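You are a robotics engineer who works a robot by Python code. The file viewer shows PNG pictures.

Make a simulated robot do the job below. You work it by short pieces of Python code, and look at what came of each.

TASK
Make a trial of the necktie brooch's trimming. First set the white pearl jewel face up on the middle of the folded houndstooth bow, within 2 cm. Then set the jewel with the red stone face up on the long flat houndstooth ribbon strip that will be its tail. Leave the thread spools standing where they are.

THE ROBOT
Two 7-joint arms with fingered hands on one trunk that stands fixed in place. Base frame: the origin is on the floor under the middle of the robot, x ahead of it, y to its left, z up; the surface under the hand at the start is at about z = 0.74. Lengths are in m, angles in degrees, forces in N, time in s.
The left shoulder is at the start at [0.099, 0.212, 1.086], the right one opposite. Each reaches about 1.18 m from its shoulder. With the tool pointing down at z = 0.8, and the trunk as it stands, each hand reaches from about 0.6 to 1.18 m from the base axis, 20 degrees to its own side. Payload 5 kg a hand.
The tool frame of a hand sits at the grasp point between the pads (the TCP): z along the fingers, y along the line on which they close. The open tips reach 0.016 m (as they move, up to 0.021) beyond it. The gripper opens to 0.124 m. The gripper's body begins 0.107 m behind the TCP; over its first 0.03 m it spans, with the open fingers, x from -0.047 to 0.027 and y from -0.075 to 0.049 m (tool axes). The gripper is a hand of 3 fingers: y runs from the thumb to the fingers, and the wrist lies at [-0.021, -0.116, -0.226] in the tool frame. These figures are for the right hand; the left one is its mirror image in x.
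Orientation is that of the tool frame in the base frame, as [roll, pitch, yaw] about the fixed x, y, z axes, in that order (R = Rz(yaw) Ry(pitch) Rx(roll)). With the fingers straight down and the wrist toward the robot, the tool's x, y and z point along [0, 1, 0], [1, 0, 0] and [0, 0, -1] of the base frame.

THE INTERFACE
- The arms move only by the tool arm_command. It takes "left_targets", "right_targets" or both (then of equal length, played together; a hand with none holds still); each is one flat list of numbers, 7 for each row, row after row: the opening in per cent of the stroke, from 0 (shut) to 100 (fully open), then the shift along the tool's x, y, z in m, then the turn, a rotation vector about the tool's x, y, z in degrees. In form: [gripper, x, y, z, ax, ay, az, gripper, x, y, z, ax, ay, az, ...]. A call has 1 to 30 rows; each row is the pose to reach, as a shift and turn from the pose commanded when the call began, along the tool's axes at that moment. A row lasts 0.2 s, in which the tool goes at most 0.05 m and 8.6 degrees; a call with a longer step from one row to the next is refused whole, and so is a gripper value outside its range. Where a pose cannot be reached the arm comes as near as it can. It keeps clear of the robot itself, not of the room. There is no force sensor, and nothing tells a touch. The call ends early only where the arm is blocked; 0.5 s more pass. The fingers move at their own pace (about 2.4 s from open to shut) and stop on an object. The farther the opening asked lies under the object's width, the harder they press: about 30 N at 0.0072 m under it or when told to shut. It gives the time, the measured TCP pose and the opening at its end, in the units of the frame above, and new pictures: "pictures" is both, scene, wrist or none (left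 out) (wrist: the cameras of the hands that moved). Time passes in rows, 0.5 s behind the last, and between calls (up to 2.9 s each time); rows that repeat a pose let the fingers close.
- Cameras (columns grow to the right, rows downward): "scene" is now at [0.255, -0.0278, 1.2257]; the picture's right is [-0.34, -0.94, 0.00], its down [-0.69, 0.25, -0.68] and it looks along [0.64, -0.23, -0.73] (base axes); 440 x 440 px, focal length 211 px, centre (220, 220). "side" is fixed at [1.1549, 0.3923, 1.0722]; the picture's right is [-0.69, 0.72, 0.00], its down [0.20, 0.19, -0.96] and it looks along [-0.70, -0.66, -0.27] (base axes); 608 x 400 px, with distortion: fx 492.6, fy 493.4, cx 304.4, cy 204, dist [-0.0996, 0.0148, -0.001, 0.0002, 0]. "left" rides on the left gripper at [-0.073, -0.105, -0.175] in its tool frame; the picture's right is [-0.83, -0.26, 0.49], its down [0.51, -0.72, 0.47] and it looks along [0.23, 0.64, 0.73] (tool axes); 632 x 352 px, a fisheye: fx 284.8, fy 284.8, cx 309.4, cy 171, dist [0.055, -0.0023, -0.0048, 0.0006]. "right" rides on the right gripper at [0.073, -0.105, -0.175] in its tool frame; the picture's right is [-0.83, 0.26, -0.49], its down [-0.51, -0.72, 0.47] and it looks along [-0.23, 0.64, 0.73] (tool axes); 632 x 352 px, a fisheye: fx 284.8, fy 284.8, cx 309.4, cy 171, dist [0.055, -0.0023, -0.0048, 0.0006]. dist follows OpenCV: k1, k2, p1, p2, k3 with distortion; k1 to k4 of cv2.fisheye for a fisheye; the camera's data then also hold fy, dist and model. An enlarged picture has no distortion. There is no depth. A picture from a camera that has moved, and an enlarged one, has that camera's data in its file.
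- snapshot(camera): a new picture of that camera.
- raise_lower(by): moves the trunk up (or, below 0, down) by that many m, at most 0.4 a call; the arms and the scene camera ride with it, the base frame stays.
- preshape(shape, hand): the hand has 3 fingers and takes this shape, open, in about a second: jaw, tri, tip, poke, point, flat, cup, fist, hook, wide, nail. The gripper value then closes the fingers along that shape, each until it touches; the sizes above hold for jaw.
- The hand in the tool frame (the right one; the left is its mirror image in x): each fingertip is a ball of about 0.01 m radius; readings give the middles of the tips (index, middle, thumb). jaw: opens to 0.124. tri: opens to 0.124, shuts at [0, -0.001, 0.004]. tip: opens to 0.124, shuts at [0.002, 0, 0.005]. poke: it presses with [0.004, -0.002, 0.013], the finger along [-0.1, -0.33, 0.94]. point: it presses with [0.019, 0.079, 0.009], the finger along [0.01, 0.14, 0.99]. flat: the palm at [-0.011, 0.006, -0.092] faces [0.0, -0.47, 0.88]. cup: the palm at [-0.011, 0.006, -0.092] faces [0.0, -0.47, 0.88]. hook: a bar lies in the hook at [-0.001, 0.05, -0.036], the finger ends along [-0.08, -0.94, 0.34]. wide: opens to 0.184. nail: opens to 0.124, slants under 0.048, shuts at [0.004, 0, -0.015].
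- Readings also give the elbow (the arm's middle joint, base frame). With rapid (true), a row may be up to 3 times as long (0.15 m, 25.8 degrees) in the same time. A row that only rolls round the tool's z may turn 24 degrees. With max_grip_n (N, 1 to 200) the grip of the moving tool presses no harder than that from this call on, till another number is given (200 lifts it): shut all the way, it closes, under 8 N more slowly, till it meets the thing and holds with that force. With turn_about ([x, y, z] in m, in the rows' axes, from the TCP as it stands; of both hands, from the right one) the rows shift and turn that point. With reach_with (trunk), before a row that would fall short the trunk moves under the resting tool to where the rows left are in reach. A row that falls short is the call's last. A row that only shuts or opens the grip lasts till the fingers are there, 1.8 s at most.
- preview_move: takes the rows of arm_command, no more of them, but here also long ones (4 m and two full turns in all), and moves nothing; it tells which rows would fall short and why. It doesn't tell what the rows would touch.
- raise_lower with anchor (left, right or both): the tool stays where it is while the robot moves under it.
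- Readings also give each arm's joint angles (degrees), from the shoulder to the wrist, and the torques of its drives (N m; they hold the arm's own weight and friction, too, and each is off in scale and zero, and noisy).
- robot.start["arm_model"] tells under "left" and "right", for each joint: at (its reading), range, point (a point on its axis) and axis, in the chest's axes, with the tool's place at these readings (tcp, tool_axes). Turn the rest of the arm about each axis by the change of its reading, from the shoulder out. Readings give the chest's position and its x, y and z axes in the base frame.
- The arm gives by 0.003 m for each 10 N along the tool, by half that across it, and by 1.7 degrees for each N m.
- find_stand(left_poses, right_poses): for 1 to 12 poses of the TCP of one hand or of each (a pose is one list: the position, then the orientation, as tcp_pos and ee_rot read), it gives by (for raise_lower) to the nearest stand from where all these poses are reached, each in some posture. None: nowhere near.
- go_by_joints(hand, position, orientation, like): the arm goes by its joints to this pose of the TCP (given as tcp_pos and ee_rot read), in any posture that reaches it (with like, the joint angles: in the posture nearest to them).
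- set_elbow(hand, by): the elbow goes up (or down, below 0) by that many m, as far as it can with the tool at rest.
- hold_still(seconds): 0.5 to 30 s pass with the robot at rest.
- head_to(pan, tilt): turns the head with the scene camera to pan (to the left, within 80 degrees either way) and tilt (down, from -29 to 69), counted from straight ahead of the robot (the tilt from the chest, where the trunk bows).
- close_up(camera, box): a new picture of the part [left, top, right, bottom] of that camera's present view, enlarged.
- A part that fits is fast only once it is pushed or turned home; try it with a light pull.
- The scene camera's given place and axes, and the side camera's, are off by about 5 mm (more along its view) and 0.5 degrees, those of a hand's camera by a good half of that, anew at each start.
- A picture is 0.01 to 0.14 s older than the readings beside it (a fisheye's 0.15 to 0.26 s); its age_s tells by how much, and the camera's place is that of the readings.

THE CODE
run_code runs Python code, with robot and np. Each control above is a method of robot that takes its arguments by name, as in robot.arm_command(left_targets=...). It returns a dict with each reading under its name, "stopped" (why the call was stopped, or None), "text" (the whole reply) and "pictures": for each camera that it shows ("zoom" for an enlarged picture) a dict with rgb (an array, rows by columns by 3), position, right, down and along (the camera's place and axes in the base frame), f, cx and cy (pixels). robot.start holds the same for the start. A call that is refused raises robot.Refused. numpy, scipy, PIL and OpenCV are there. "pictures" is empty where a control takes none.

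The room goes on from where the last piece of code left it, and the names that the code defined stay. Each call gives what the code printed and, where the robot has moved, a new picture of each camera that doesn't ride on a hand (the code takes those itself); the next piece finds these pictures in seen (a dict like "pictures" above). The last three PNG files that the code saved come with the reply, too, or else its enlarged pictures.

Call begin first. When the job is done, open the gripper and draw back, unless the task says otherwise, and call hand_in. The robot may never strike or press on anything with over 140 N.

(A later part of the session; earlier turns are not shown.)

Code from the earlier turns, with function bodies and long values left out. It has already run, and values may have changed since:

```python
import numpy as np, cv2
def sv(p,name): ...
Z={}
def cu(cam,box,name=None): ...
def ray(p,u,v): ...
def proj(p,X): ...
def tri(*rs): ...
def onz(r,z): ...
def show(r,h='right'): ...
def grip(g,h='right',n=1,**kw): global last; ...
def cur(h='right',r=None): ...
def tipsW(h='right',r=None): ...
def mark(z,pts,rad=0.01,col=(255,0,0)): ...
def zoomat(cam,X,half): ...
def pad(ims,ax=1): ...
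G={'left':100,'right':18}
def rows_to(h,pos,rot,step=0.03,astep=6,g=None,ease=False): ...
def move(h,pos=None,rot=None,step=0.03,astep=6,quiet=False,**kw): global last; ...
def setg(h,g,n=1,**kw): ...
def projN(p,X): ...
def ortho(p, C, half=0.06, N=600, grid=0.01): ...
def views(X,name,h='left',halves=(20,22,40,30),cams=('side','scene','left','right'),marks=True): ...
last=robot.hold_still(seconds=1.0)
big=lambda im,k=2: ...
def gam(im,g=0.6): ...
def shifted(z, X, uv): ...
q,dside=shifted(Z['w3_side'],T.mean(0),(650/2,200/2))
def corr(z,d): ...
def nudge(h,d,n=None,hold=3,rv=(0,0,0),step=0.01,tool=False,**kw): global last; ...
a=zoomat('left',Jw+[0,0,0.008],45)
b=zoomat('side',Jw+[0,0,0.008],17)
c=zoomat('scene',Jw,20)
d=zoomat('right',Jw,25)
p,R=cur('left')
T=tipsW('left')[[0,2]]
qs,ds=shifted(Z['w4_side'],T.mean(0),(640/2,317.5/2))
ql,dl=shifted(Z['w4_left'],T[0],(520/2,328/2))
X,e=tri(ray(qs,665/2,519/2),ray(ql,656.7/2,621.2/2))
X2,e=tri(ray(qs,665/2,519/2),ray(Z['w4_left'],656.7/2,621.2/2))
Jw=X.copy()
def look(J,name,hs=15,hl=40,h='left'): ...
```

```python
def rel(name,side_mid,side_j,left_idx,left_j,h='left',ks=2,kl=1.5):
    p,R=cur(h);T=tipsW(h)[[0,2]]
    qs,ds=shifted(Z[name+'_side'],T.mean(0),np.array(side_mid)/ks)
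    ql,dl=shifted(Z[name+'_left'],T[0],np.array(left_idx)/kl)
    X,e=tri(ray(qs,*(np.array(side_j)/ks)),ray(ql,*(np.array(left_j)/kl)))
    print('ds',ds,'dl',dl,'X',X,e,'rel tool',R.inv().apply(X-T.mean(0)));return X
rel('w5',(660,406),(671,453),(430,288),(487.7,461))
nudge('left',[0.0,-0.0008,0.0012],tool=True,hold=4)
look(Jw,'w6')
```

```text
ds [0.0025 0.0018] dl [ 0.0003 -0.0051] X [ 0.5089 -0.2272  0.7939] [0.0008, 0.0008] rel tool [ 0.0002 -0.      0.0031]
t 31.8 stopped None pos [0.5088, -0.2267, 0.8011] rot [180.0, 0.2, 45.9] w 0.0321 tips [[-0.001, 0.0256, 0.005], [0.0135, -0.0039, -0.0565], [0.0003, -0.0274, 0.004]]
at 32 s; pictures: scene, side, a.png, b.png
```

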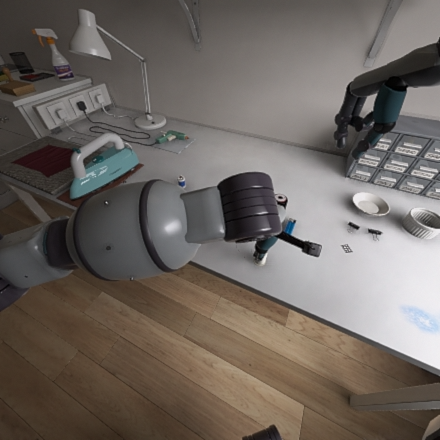

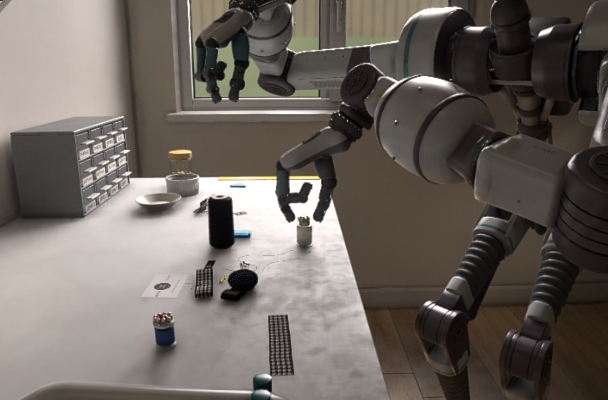

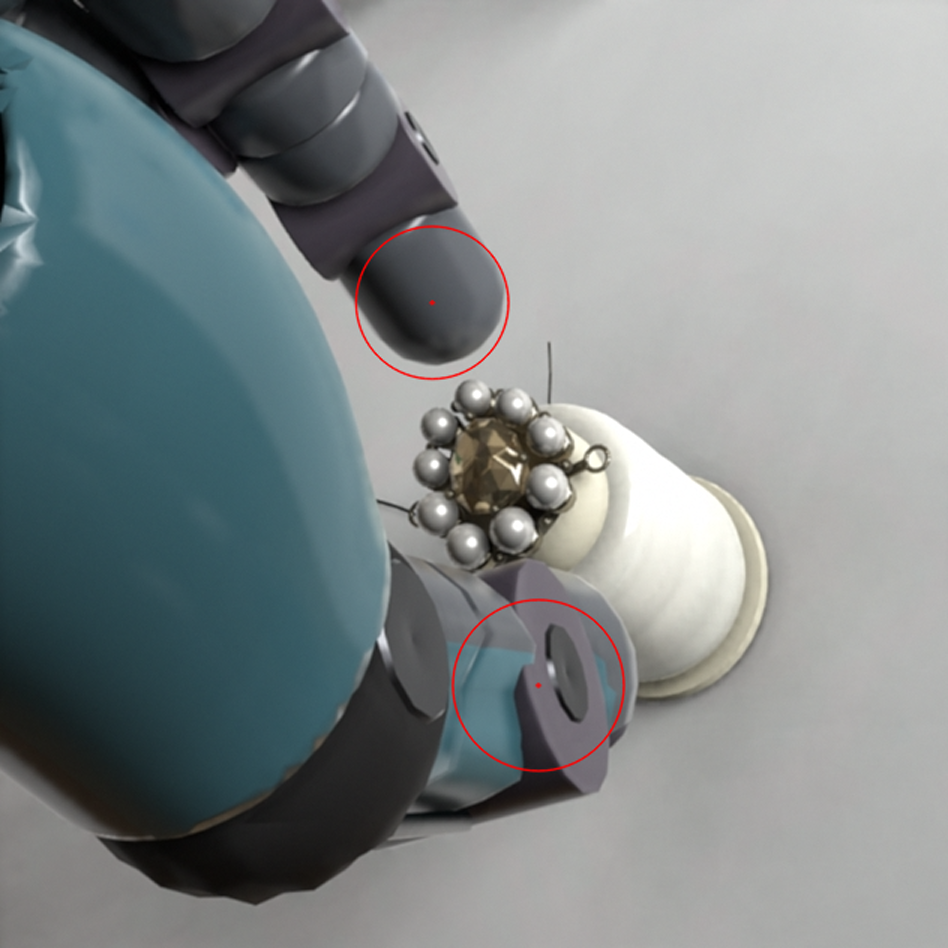

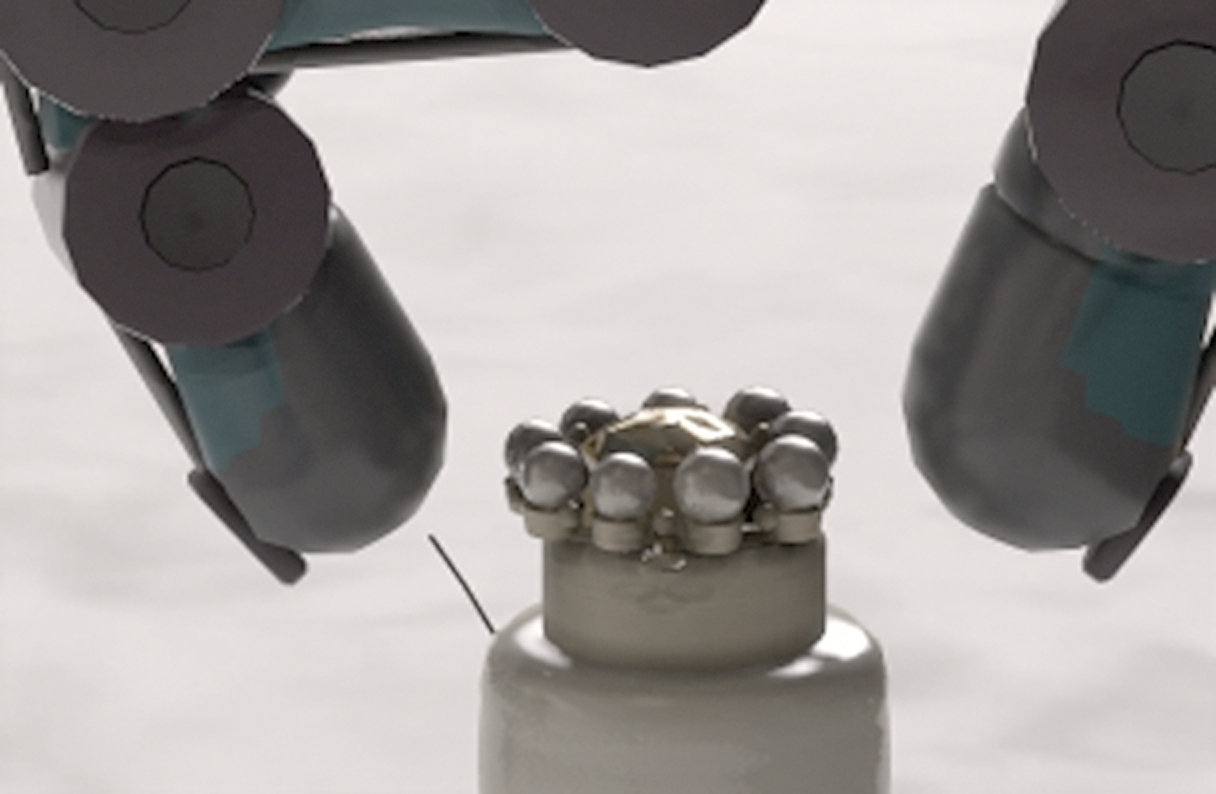

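```python
setg('left',0,n=4,max_grip_n=4)
look(Jw,'w7')
```

```text
t 33.4 stopped None pos [0.5087, -0.2267, 0.8015] rot [-179.9, 0.2, 45.9] w 0.0195 tips [[-0.0017, 0.0187, 0.0051], [0.013, -0.0039, -0.066], [-0.0001, -0.0209, 0.0041]]
at 33 s; pictures: scene, side, a.png, b.png
```

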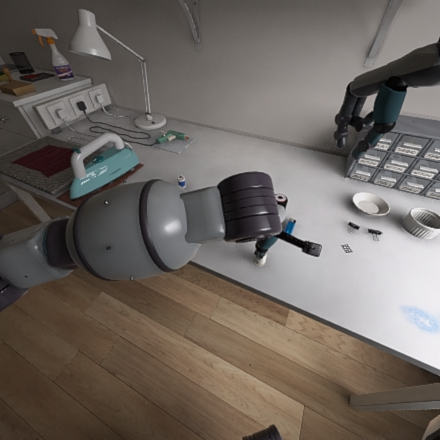

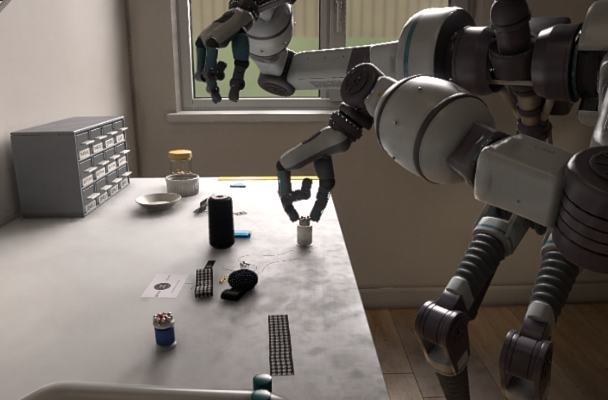

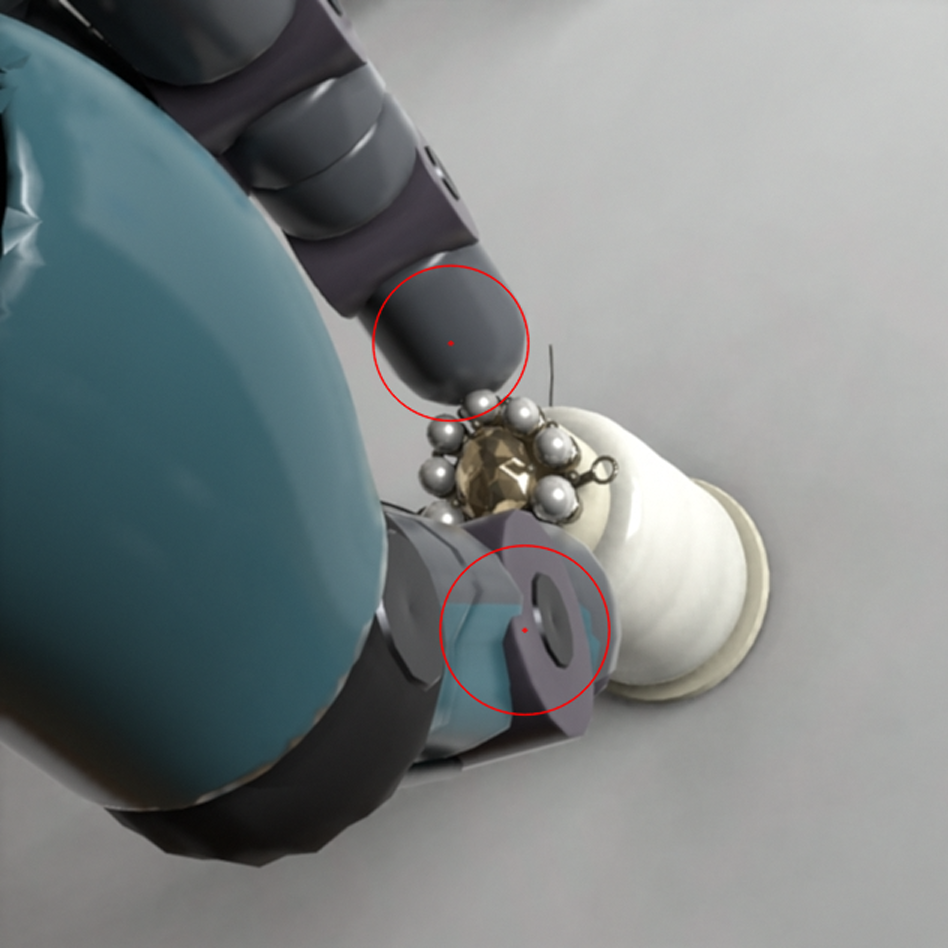

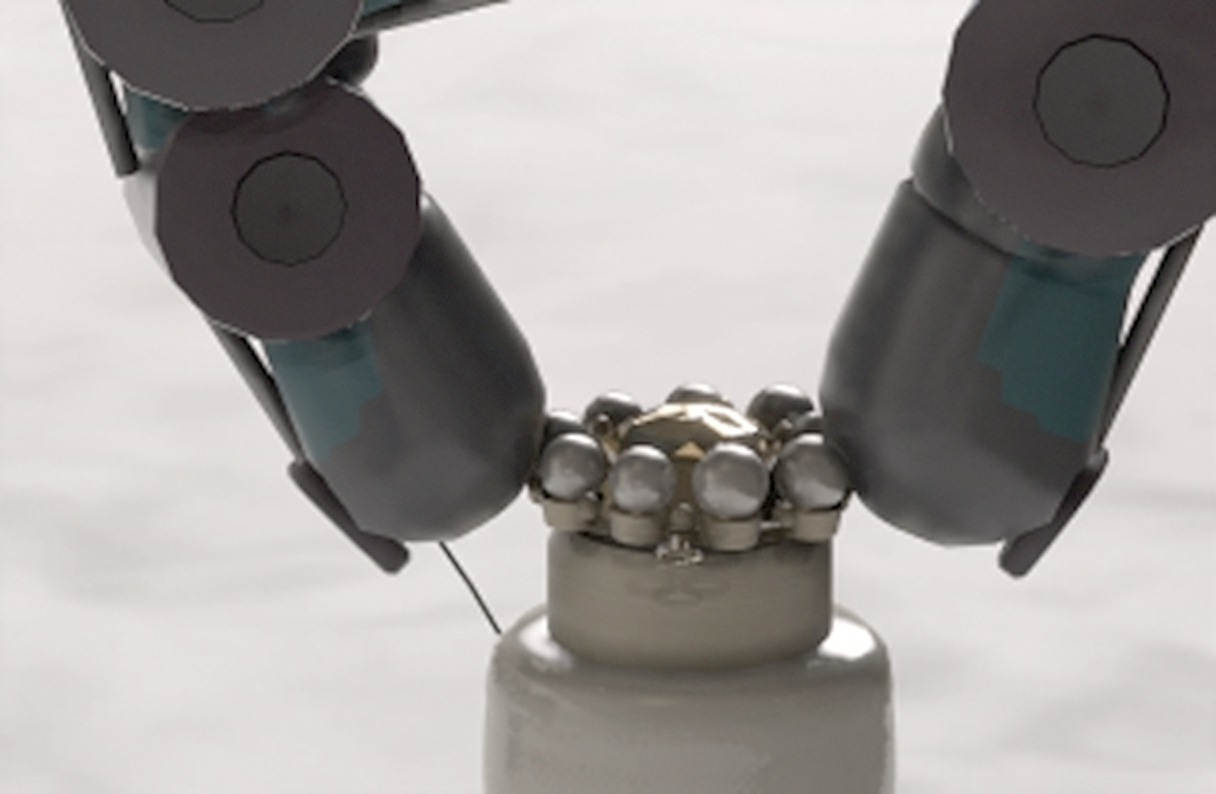

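```python
nudge('left',[0,0,0.006],step=0.0015,hold=2)
look(Jw+[0,0,0.003],'w8')
```

```text
t 35.0 stopped None pos [0.508, -0.2262, 0.8076] rot [-179.9, 0.3, 45.7] w 0.0162 tips [[-0.0032, 0.0137, 0.004], [0.0126, -0.0033, -0.0671], [0.0001, -0.016, 0.0037]]
at 35 s; pictures: scene, side, a.png, b.png
```

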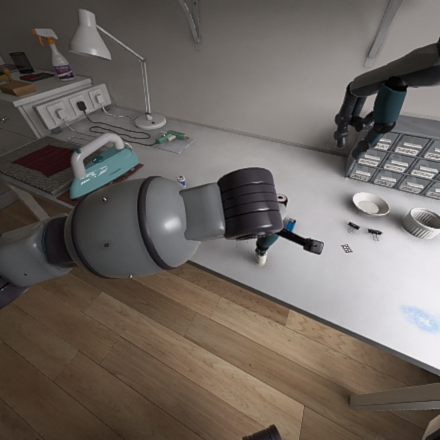

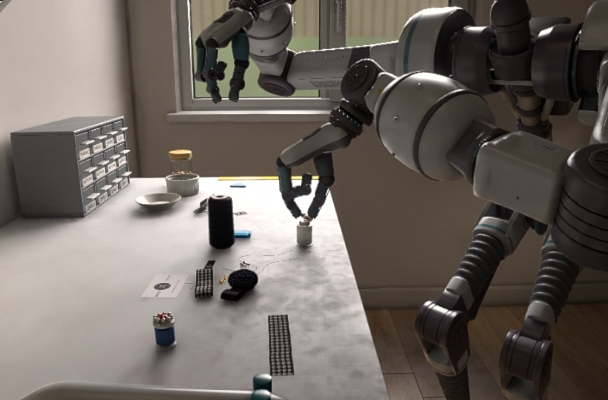

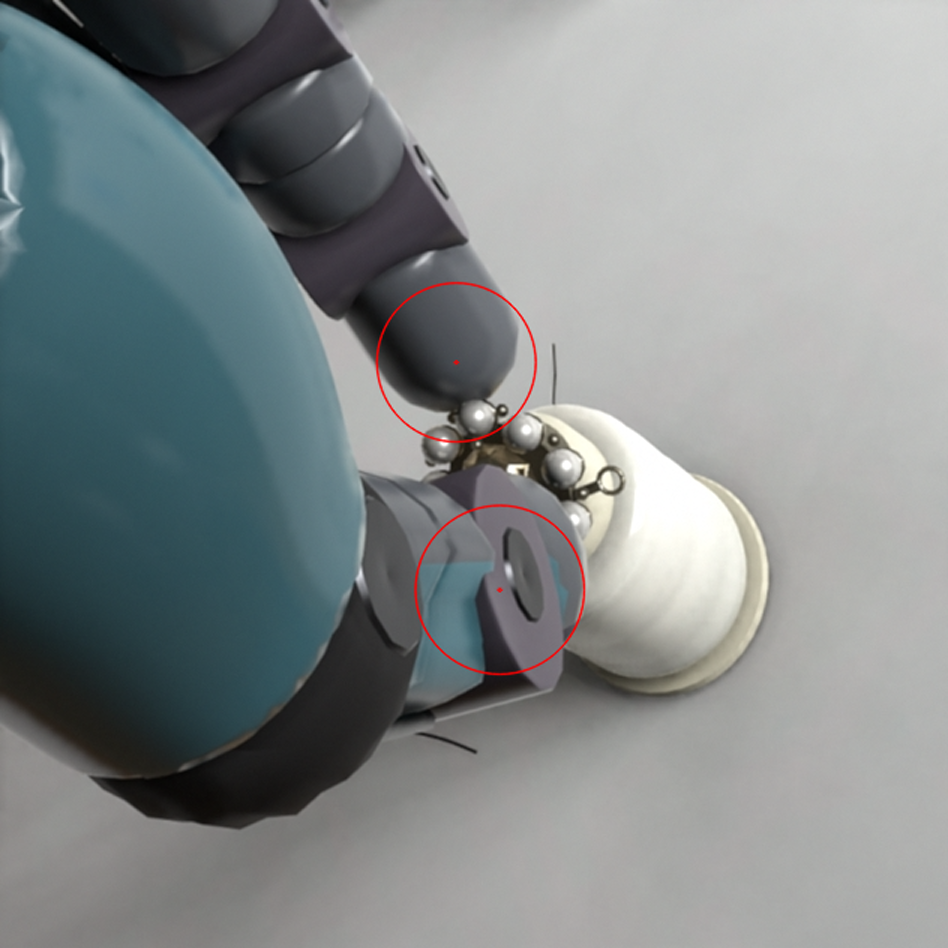

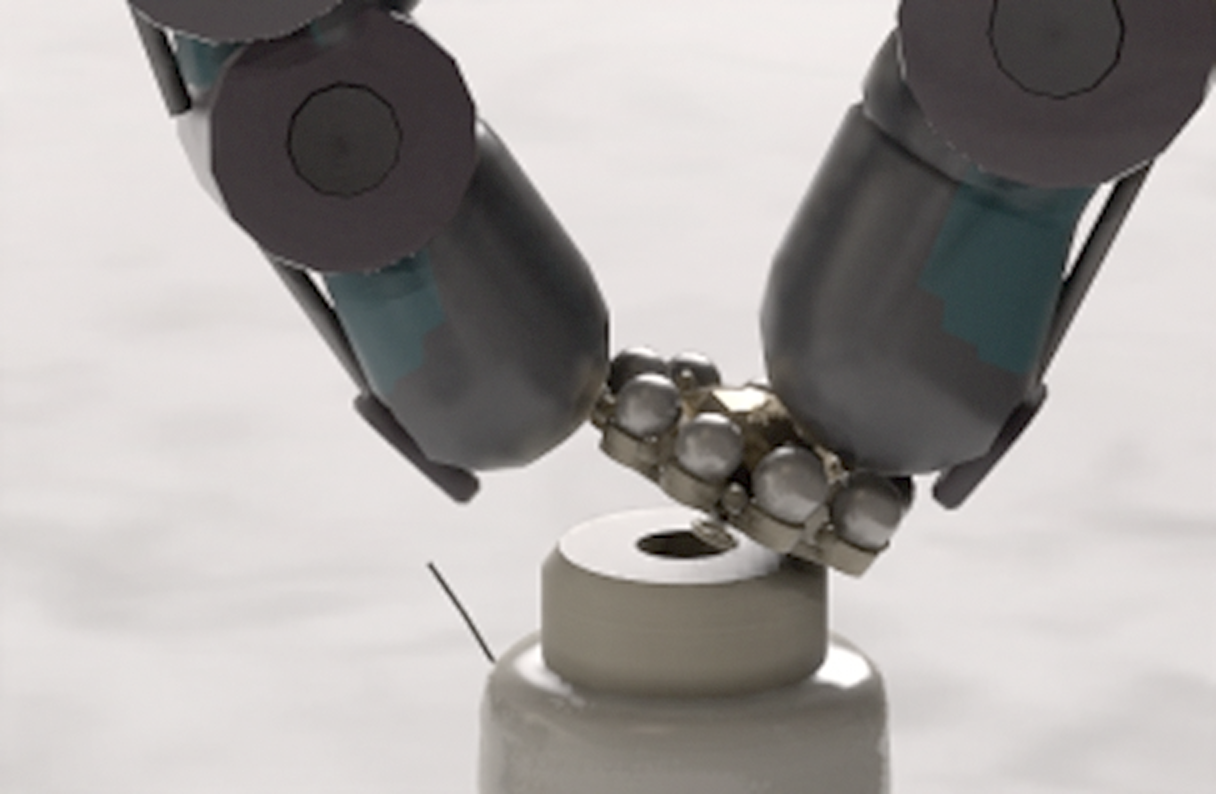

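```python
look(Jw+[0,0,0.0],'w9',hs=18)
c=zoomat('scene',Jw,20);d=zoomat('right',Jw,18)
sv(pad([c['rgb'],d['rgb']]),'c.png')
```

```text
at 35 s; pictures: a.png, b.png, c.png
```

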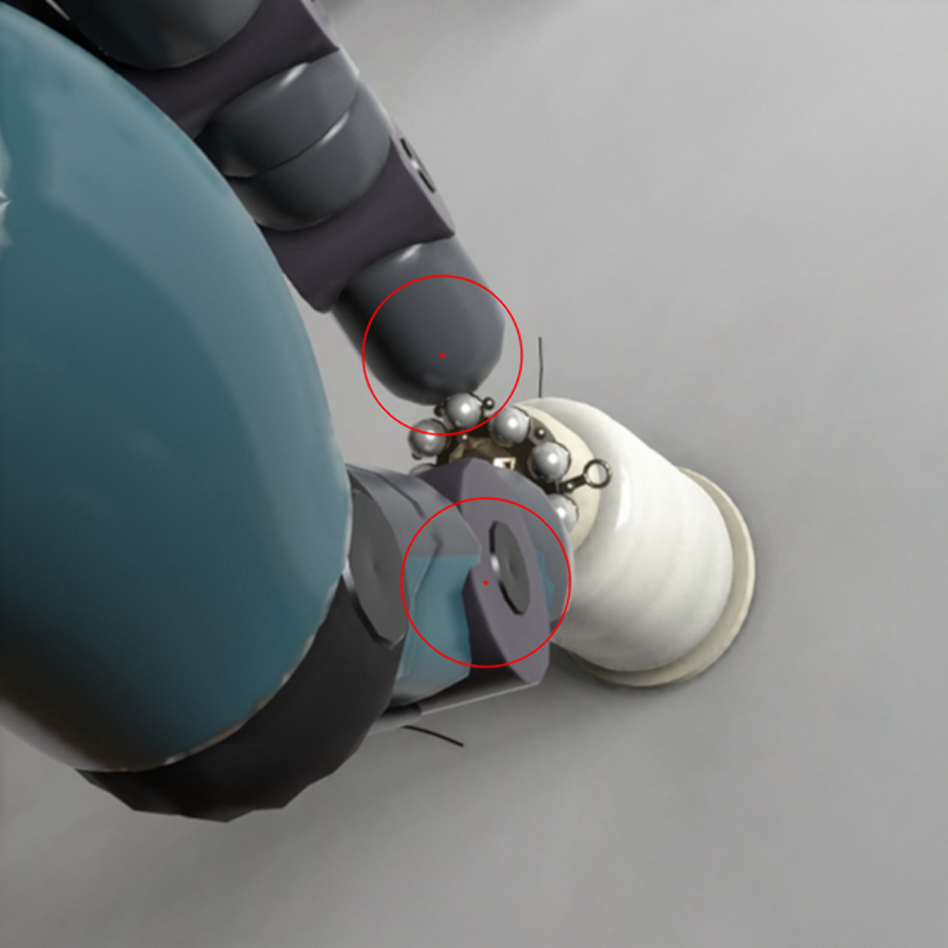

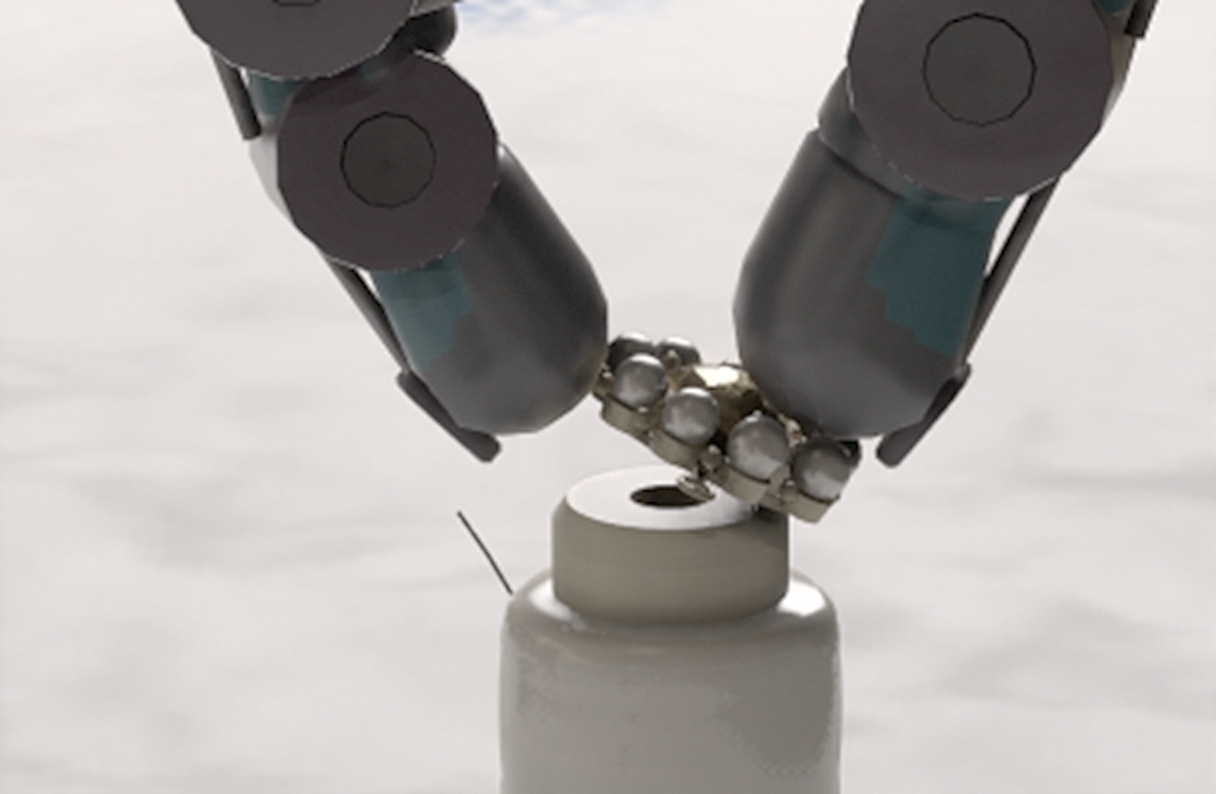

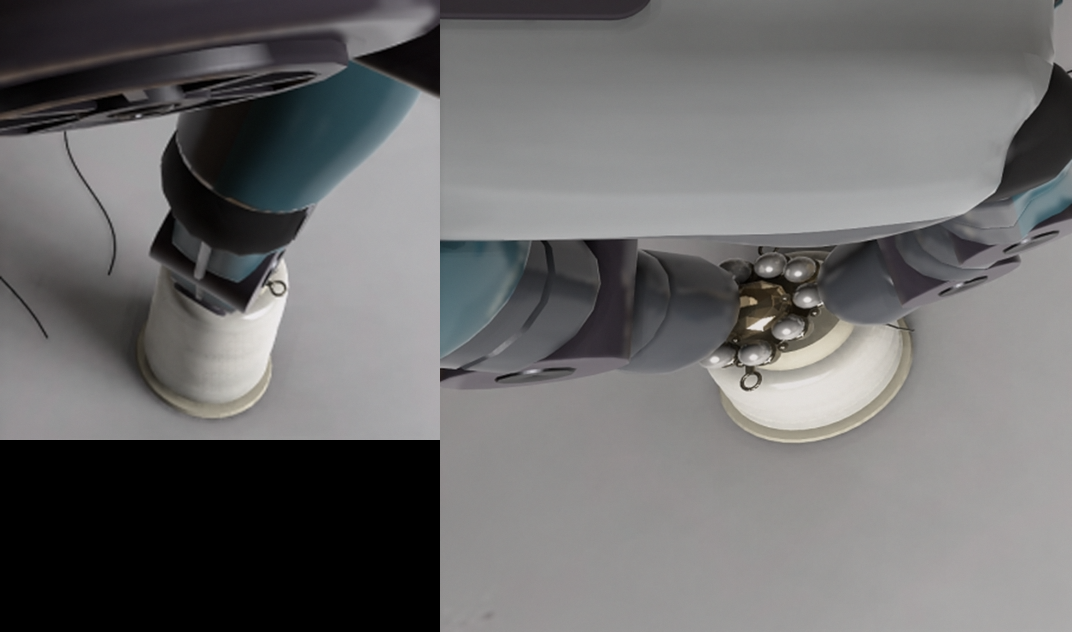

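```python
G['left']=16
last=robot.arm_command(left_targets=[16,0,0.0035,-0.002,0,0,0, 16,0,0.0035,-0.003,0,0,0, 16,0,0.0035,-0.004,0,0,0, 16,0,0.0035,-0.004,0,0,0],max_grip_n=2);show(last,'left')
look(Jw+[0,0,0.0],'w10',hs=18)
```

```text
t 35.8 stopped None pos [0.5116, -0.229, 0.8113] rot [-179.9, 0.2, 45.8] w 0.0187 tips [[-0.0017, 0.019, 0.005], [0.0131, -0.0034, -0.0603], [-0.0002, -0.0202, 0.0025]]
at 36 s; pictures: scene, side, a.png, b.png
```

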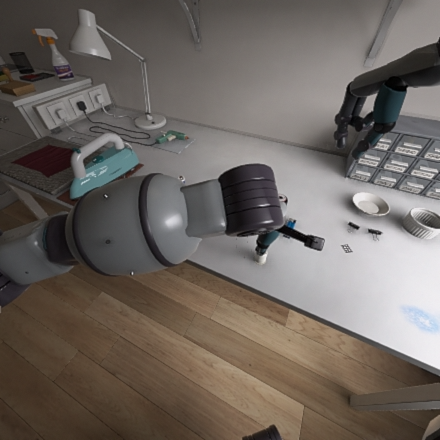

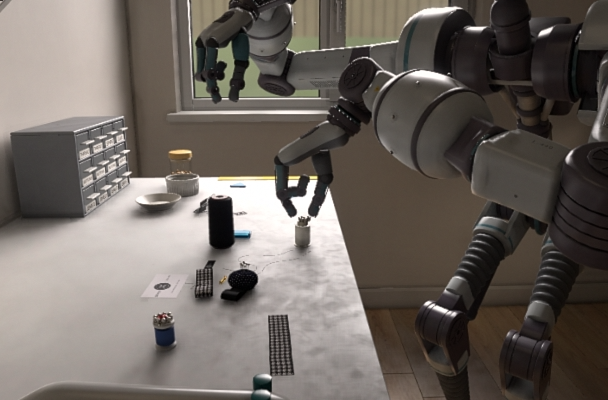

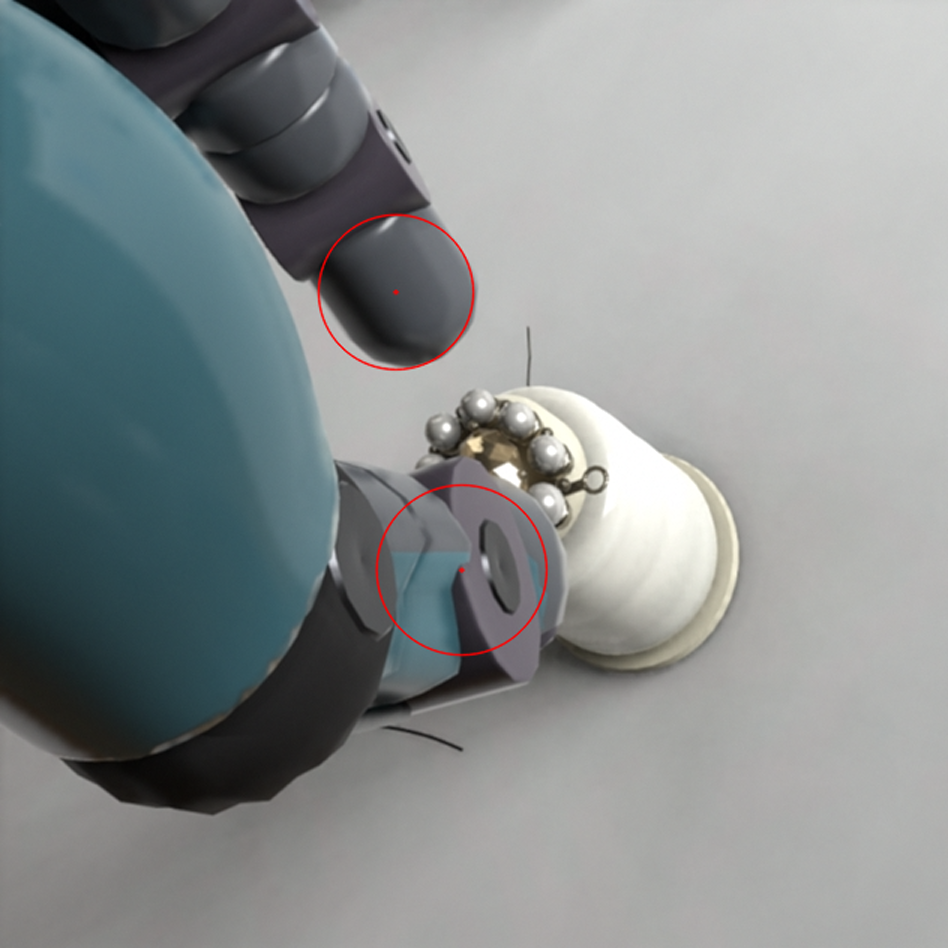

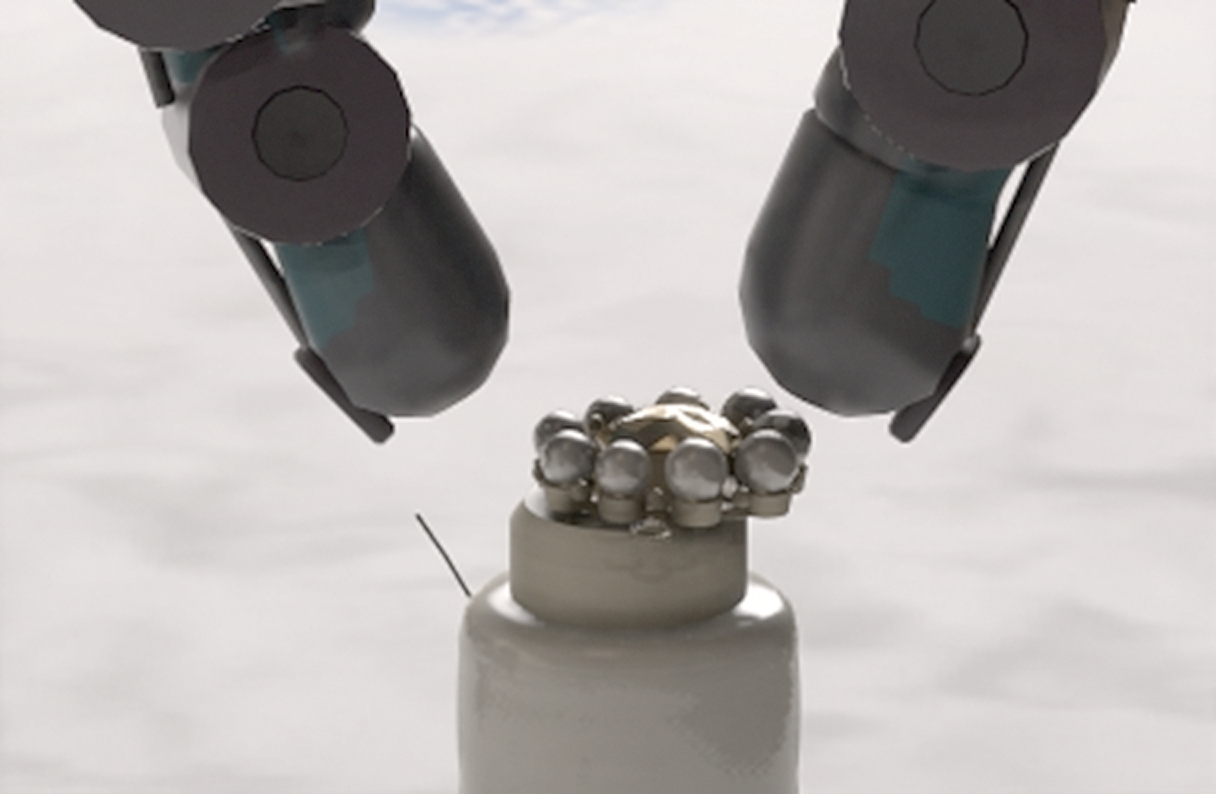

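```python
nudge('left',[0,0,0.004],hold=1)
setg('left',28,n=2)
nudge('left',[0,-0.004,0],tool=True,hold=4)
look(Jw+[0,0,0.005],'w11',hs=18,hl=45)
```

```text
t 36.3 stopped None pos [0.5118, -0.2282, 0.8138] rot [-180.0, 0.2, 45.8] w 0.0192 tips [[-0.0017, 0.019, 0.005], [0.0122, -0.0039, -0.0562], [0.0003, -0.0213, 0.0042]]
t 37.3 stopped None pos [0.5118, -0.2283, 0.8137] rot [-180.0, 0.2, 45.8] w 0.0318 tips [[-0.0006, 0.0266, 0.0049], [0.0122, -0.0039, -0.0562], [0.0002, -0.0277, 0.0035]]
t 38.4 stopped None pos [0.5094, -0.2264, 0.8146] rot [-180.0, 0.2, 45.8] w 0.0323 tips [[-0.0006, 0.0266, 0.0049], [0.0122, -0.0039, -0.0562], [0.0002, -0.0277, 0.0035]]
at 38 s; pictures: scene, side, a.png, b.png
```

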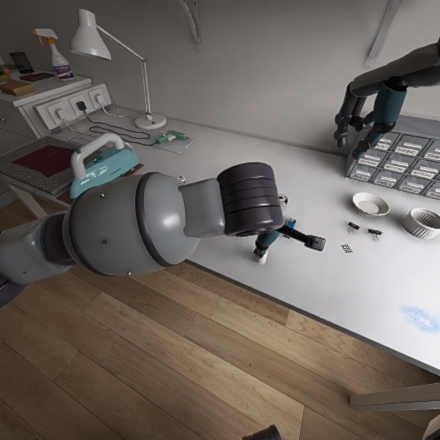

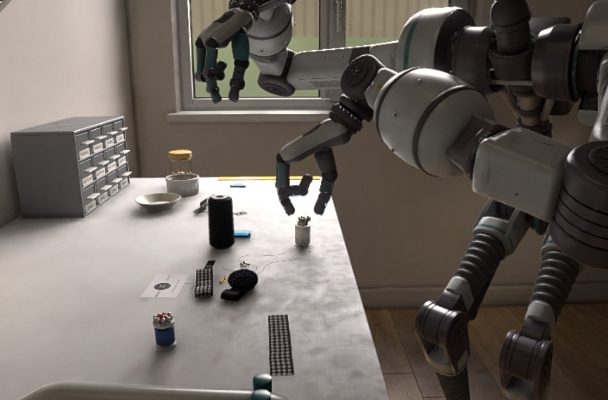

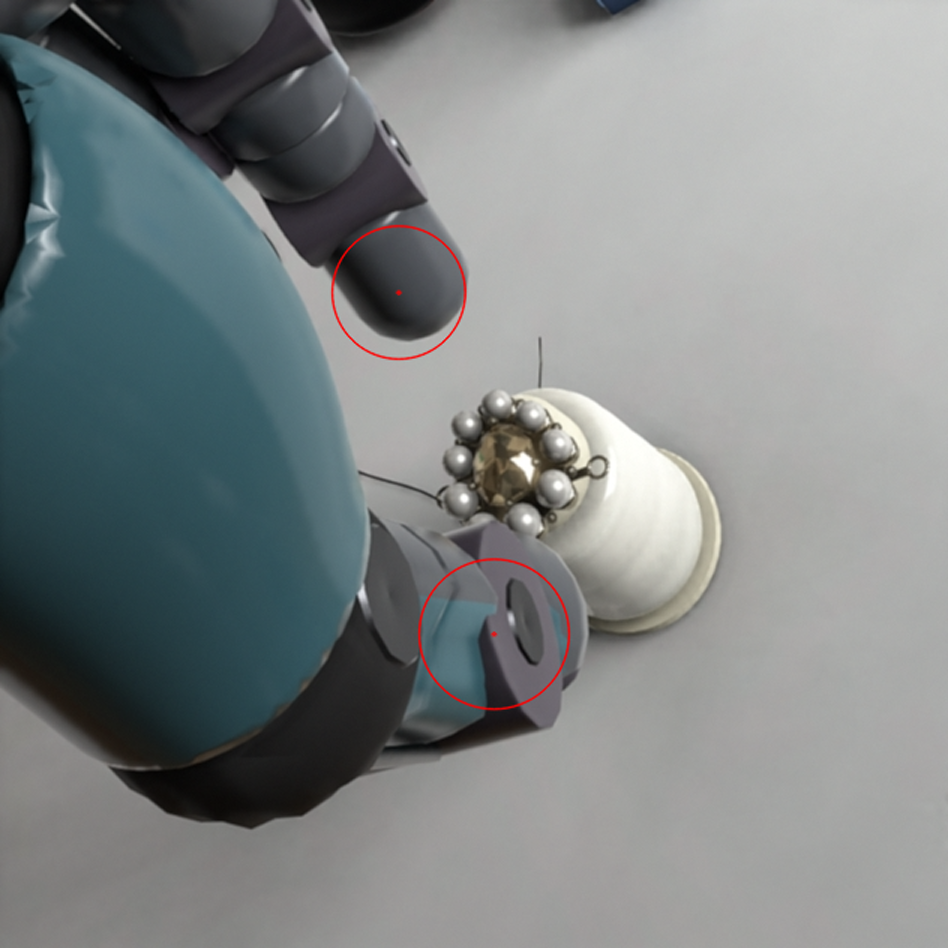

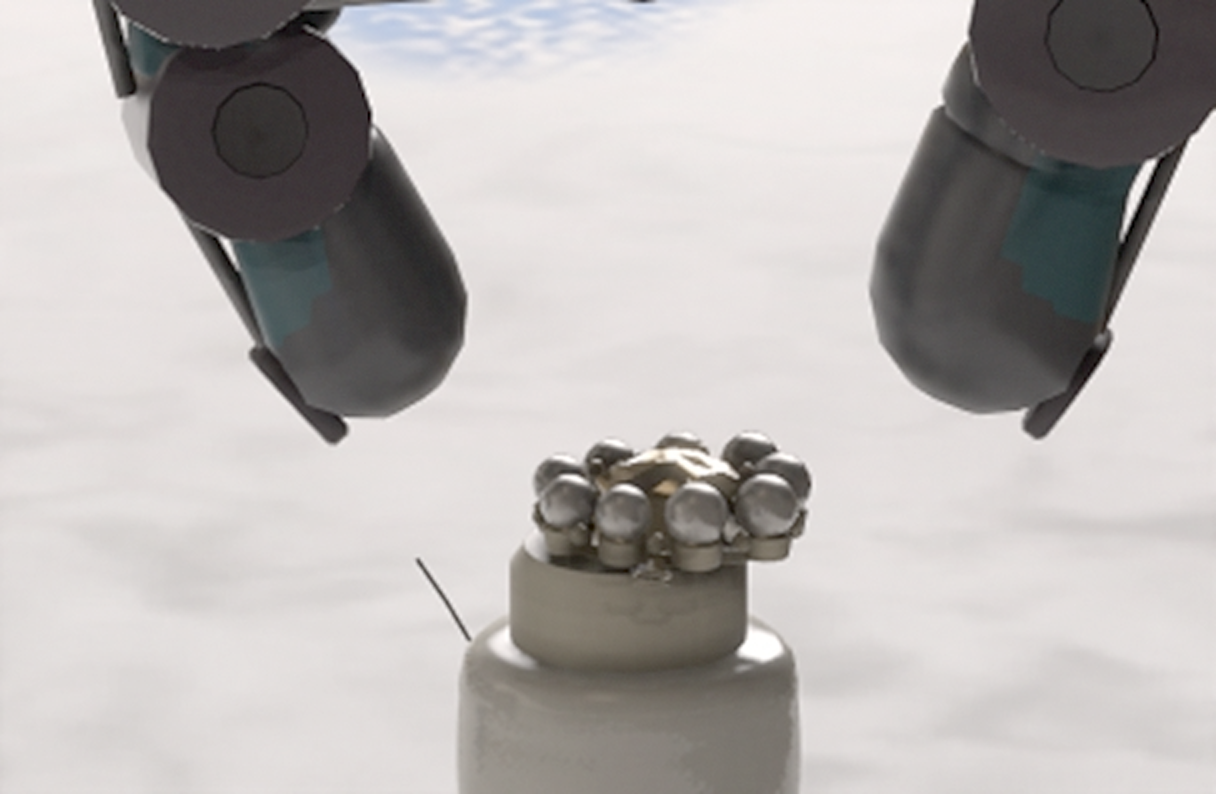

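```python
Jw=rel('w11',(670,305),(672,486),(406,280),(503.6,465.2))
nudge('left',[0,0,-0.0168],step=0.004,hold=5)
look(Jw,'w12')
```

```text
ds [0.0033 0.0022] dl [ 0.0051 -0.0076] X [ 0.5089 -0.2266  0.7943] [0.0005, 0.0005] rel tool [-0.0002  0.0003  0.0161]
t 40.5 stopped None pos [0.5067, -0.2259, 0.7973] rot [-180.0, 0.2, 45.8] w 0.0323 tips [[-0.0006, 0.0266, 0.0049], [0.0122, -0.0039, -0.0562], [0.0002, -0.0277, 0.0035]]
at 41 s; pictures: scene, side, a.png, b.png
```

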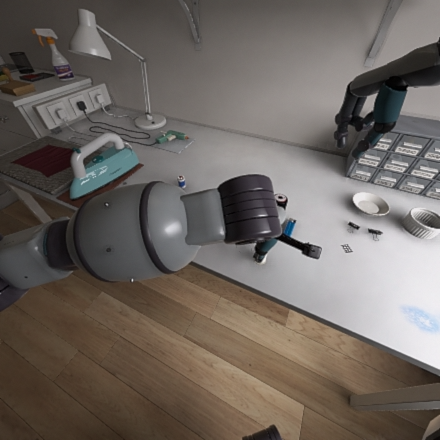

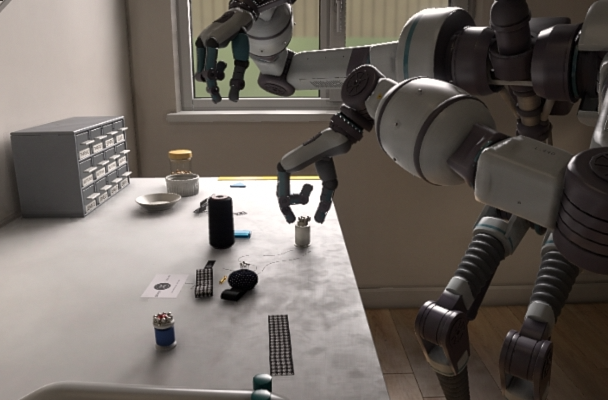

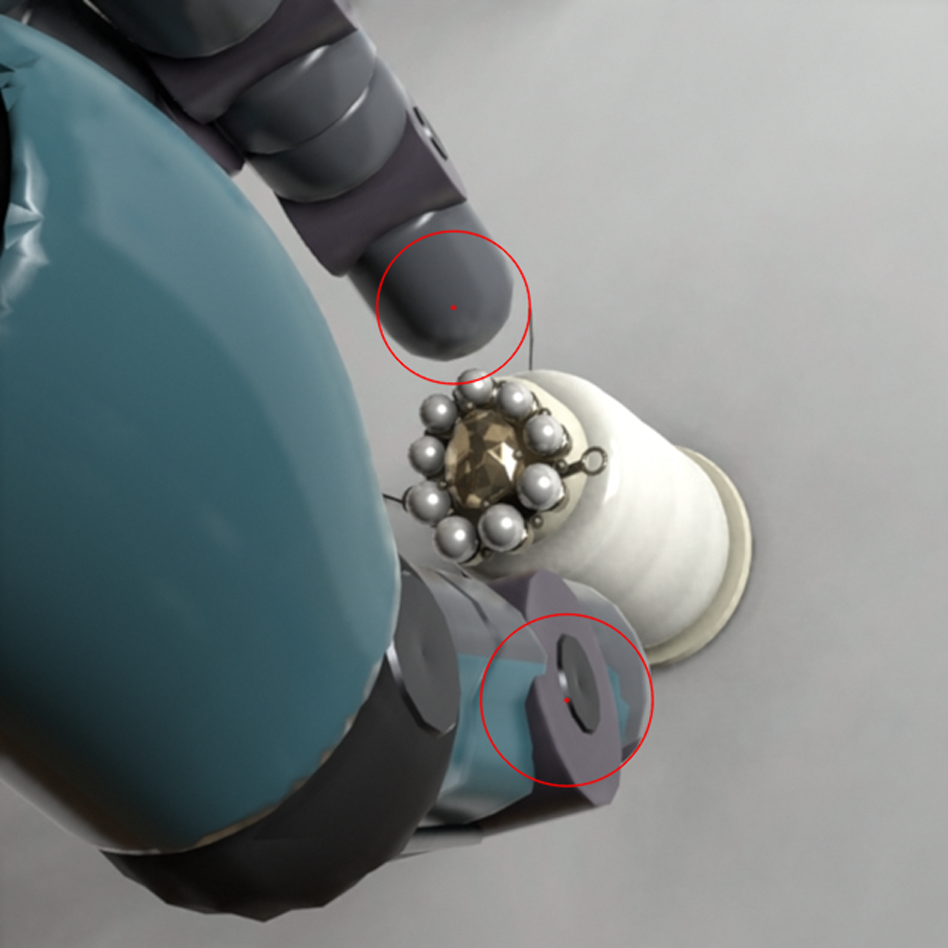

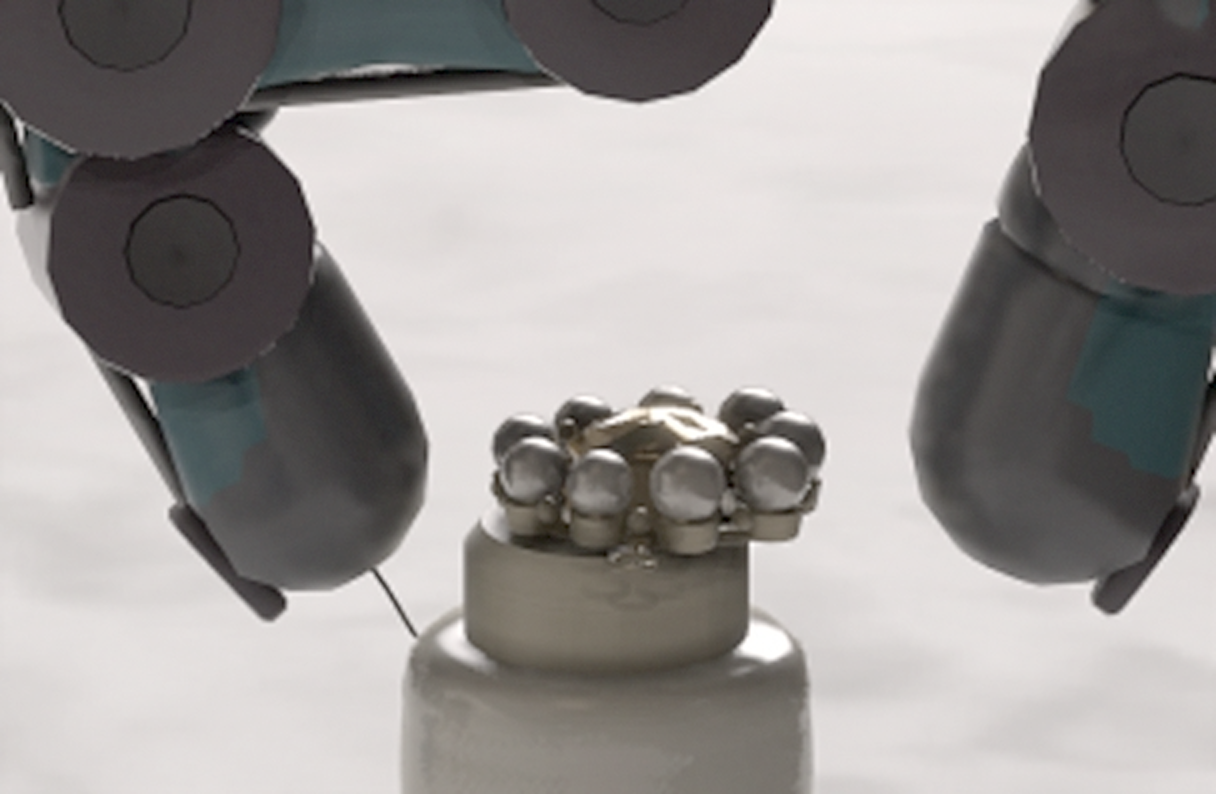

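```python
Jw=rel('w12',(672,456),(659,453),(444,291),(481,460))
```

```text
ds [0.0023 0.0019] dl [-0.0049 -0.0089] X [ 0.5079 -0.2258  0.7939] [0.0004, 0.0004] rel tool [ 0.0011  0.0014 -0.0008]
at 41 s; pictures: none, as the robot has not moved
```

```python
nudge('left',[0.0012,0.001,0.0008],tool=True,hold=4)
look(Jw,'w13');sv(Z['w13_side'],'c.png')
setg('left',0,n=5,max_grip_n=1.5)
last=robot.hold_still(seconds=1.0);show(last,'left')
look(Jw,'w14')
```

```text
t 41.6 stopped None pos [0.5104, -0.2255, 0.7972] rot [-180.0, 0.2, 45.8] w 0.0323 tips [[-0.0006, 0.0266, 0.0049], [0.0122, -0.0039, -0.0562], [0.0002, -0.0277, 0.0035]]
t 43.4 stopped None pos [0.5104, -0.2255, 0.7973] rot [-179.9, 0.2, 45.8] w 0.0204 tips [[-0.0016, 0.0195, 0.0048], [0.0125, -0.0037, -0.06], [0.0004, -0.0215, 0.004]]
t 44.4 stopped None pos [0.5104, -0.2255, 0.7973] rot [-179.9, 0.2, 45.8] w 0.0204 tips [[-0.0016, 0.0195, 0.0048], [0.0125, -0.0037, -0.06], [0.0004, -0.0215, 0.004]]
at 44 s; pictures: scene, side, c.png, a.png, b.png
```

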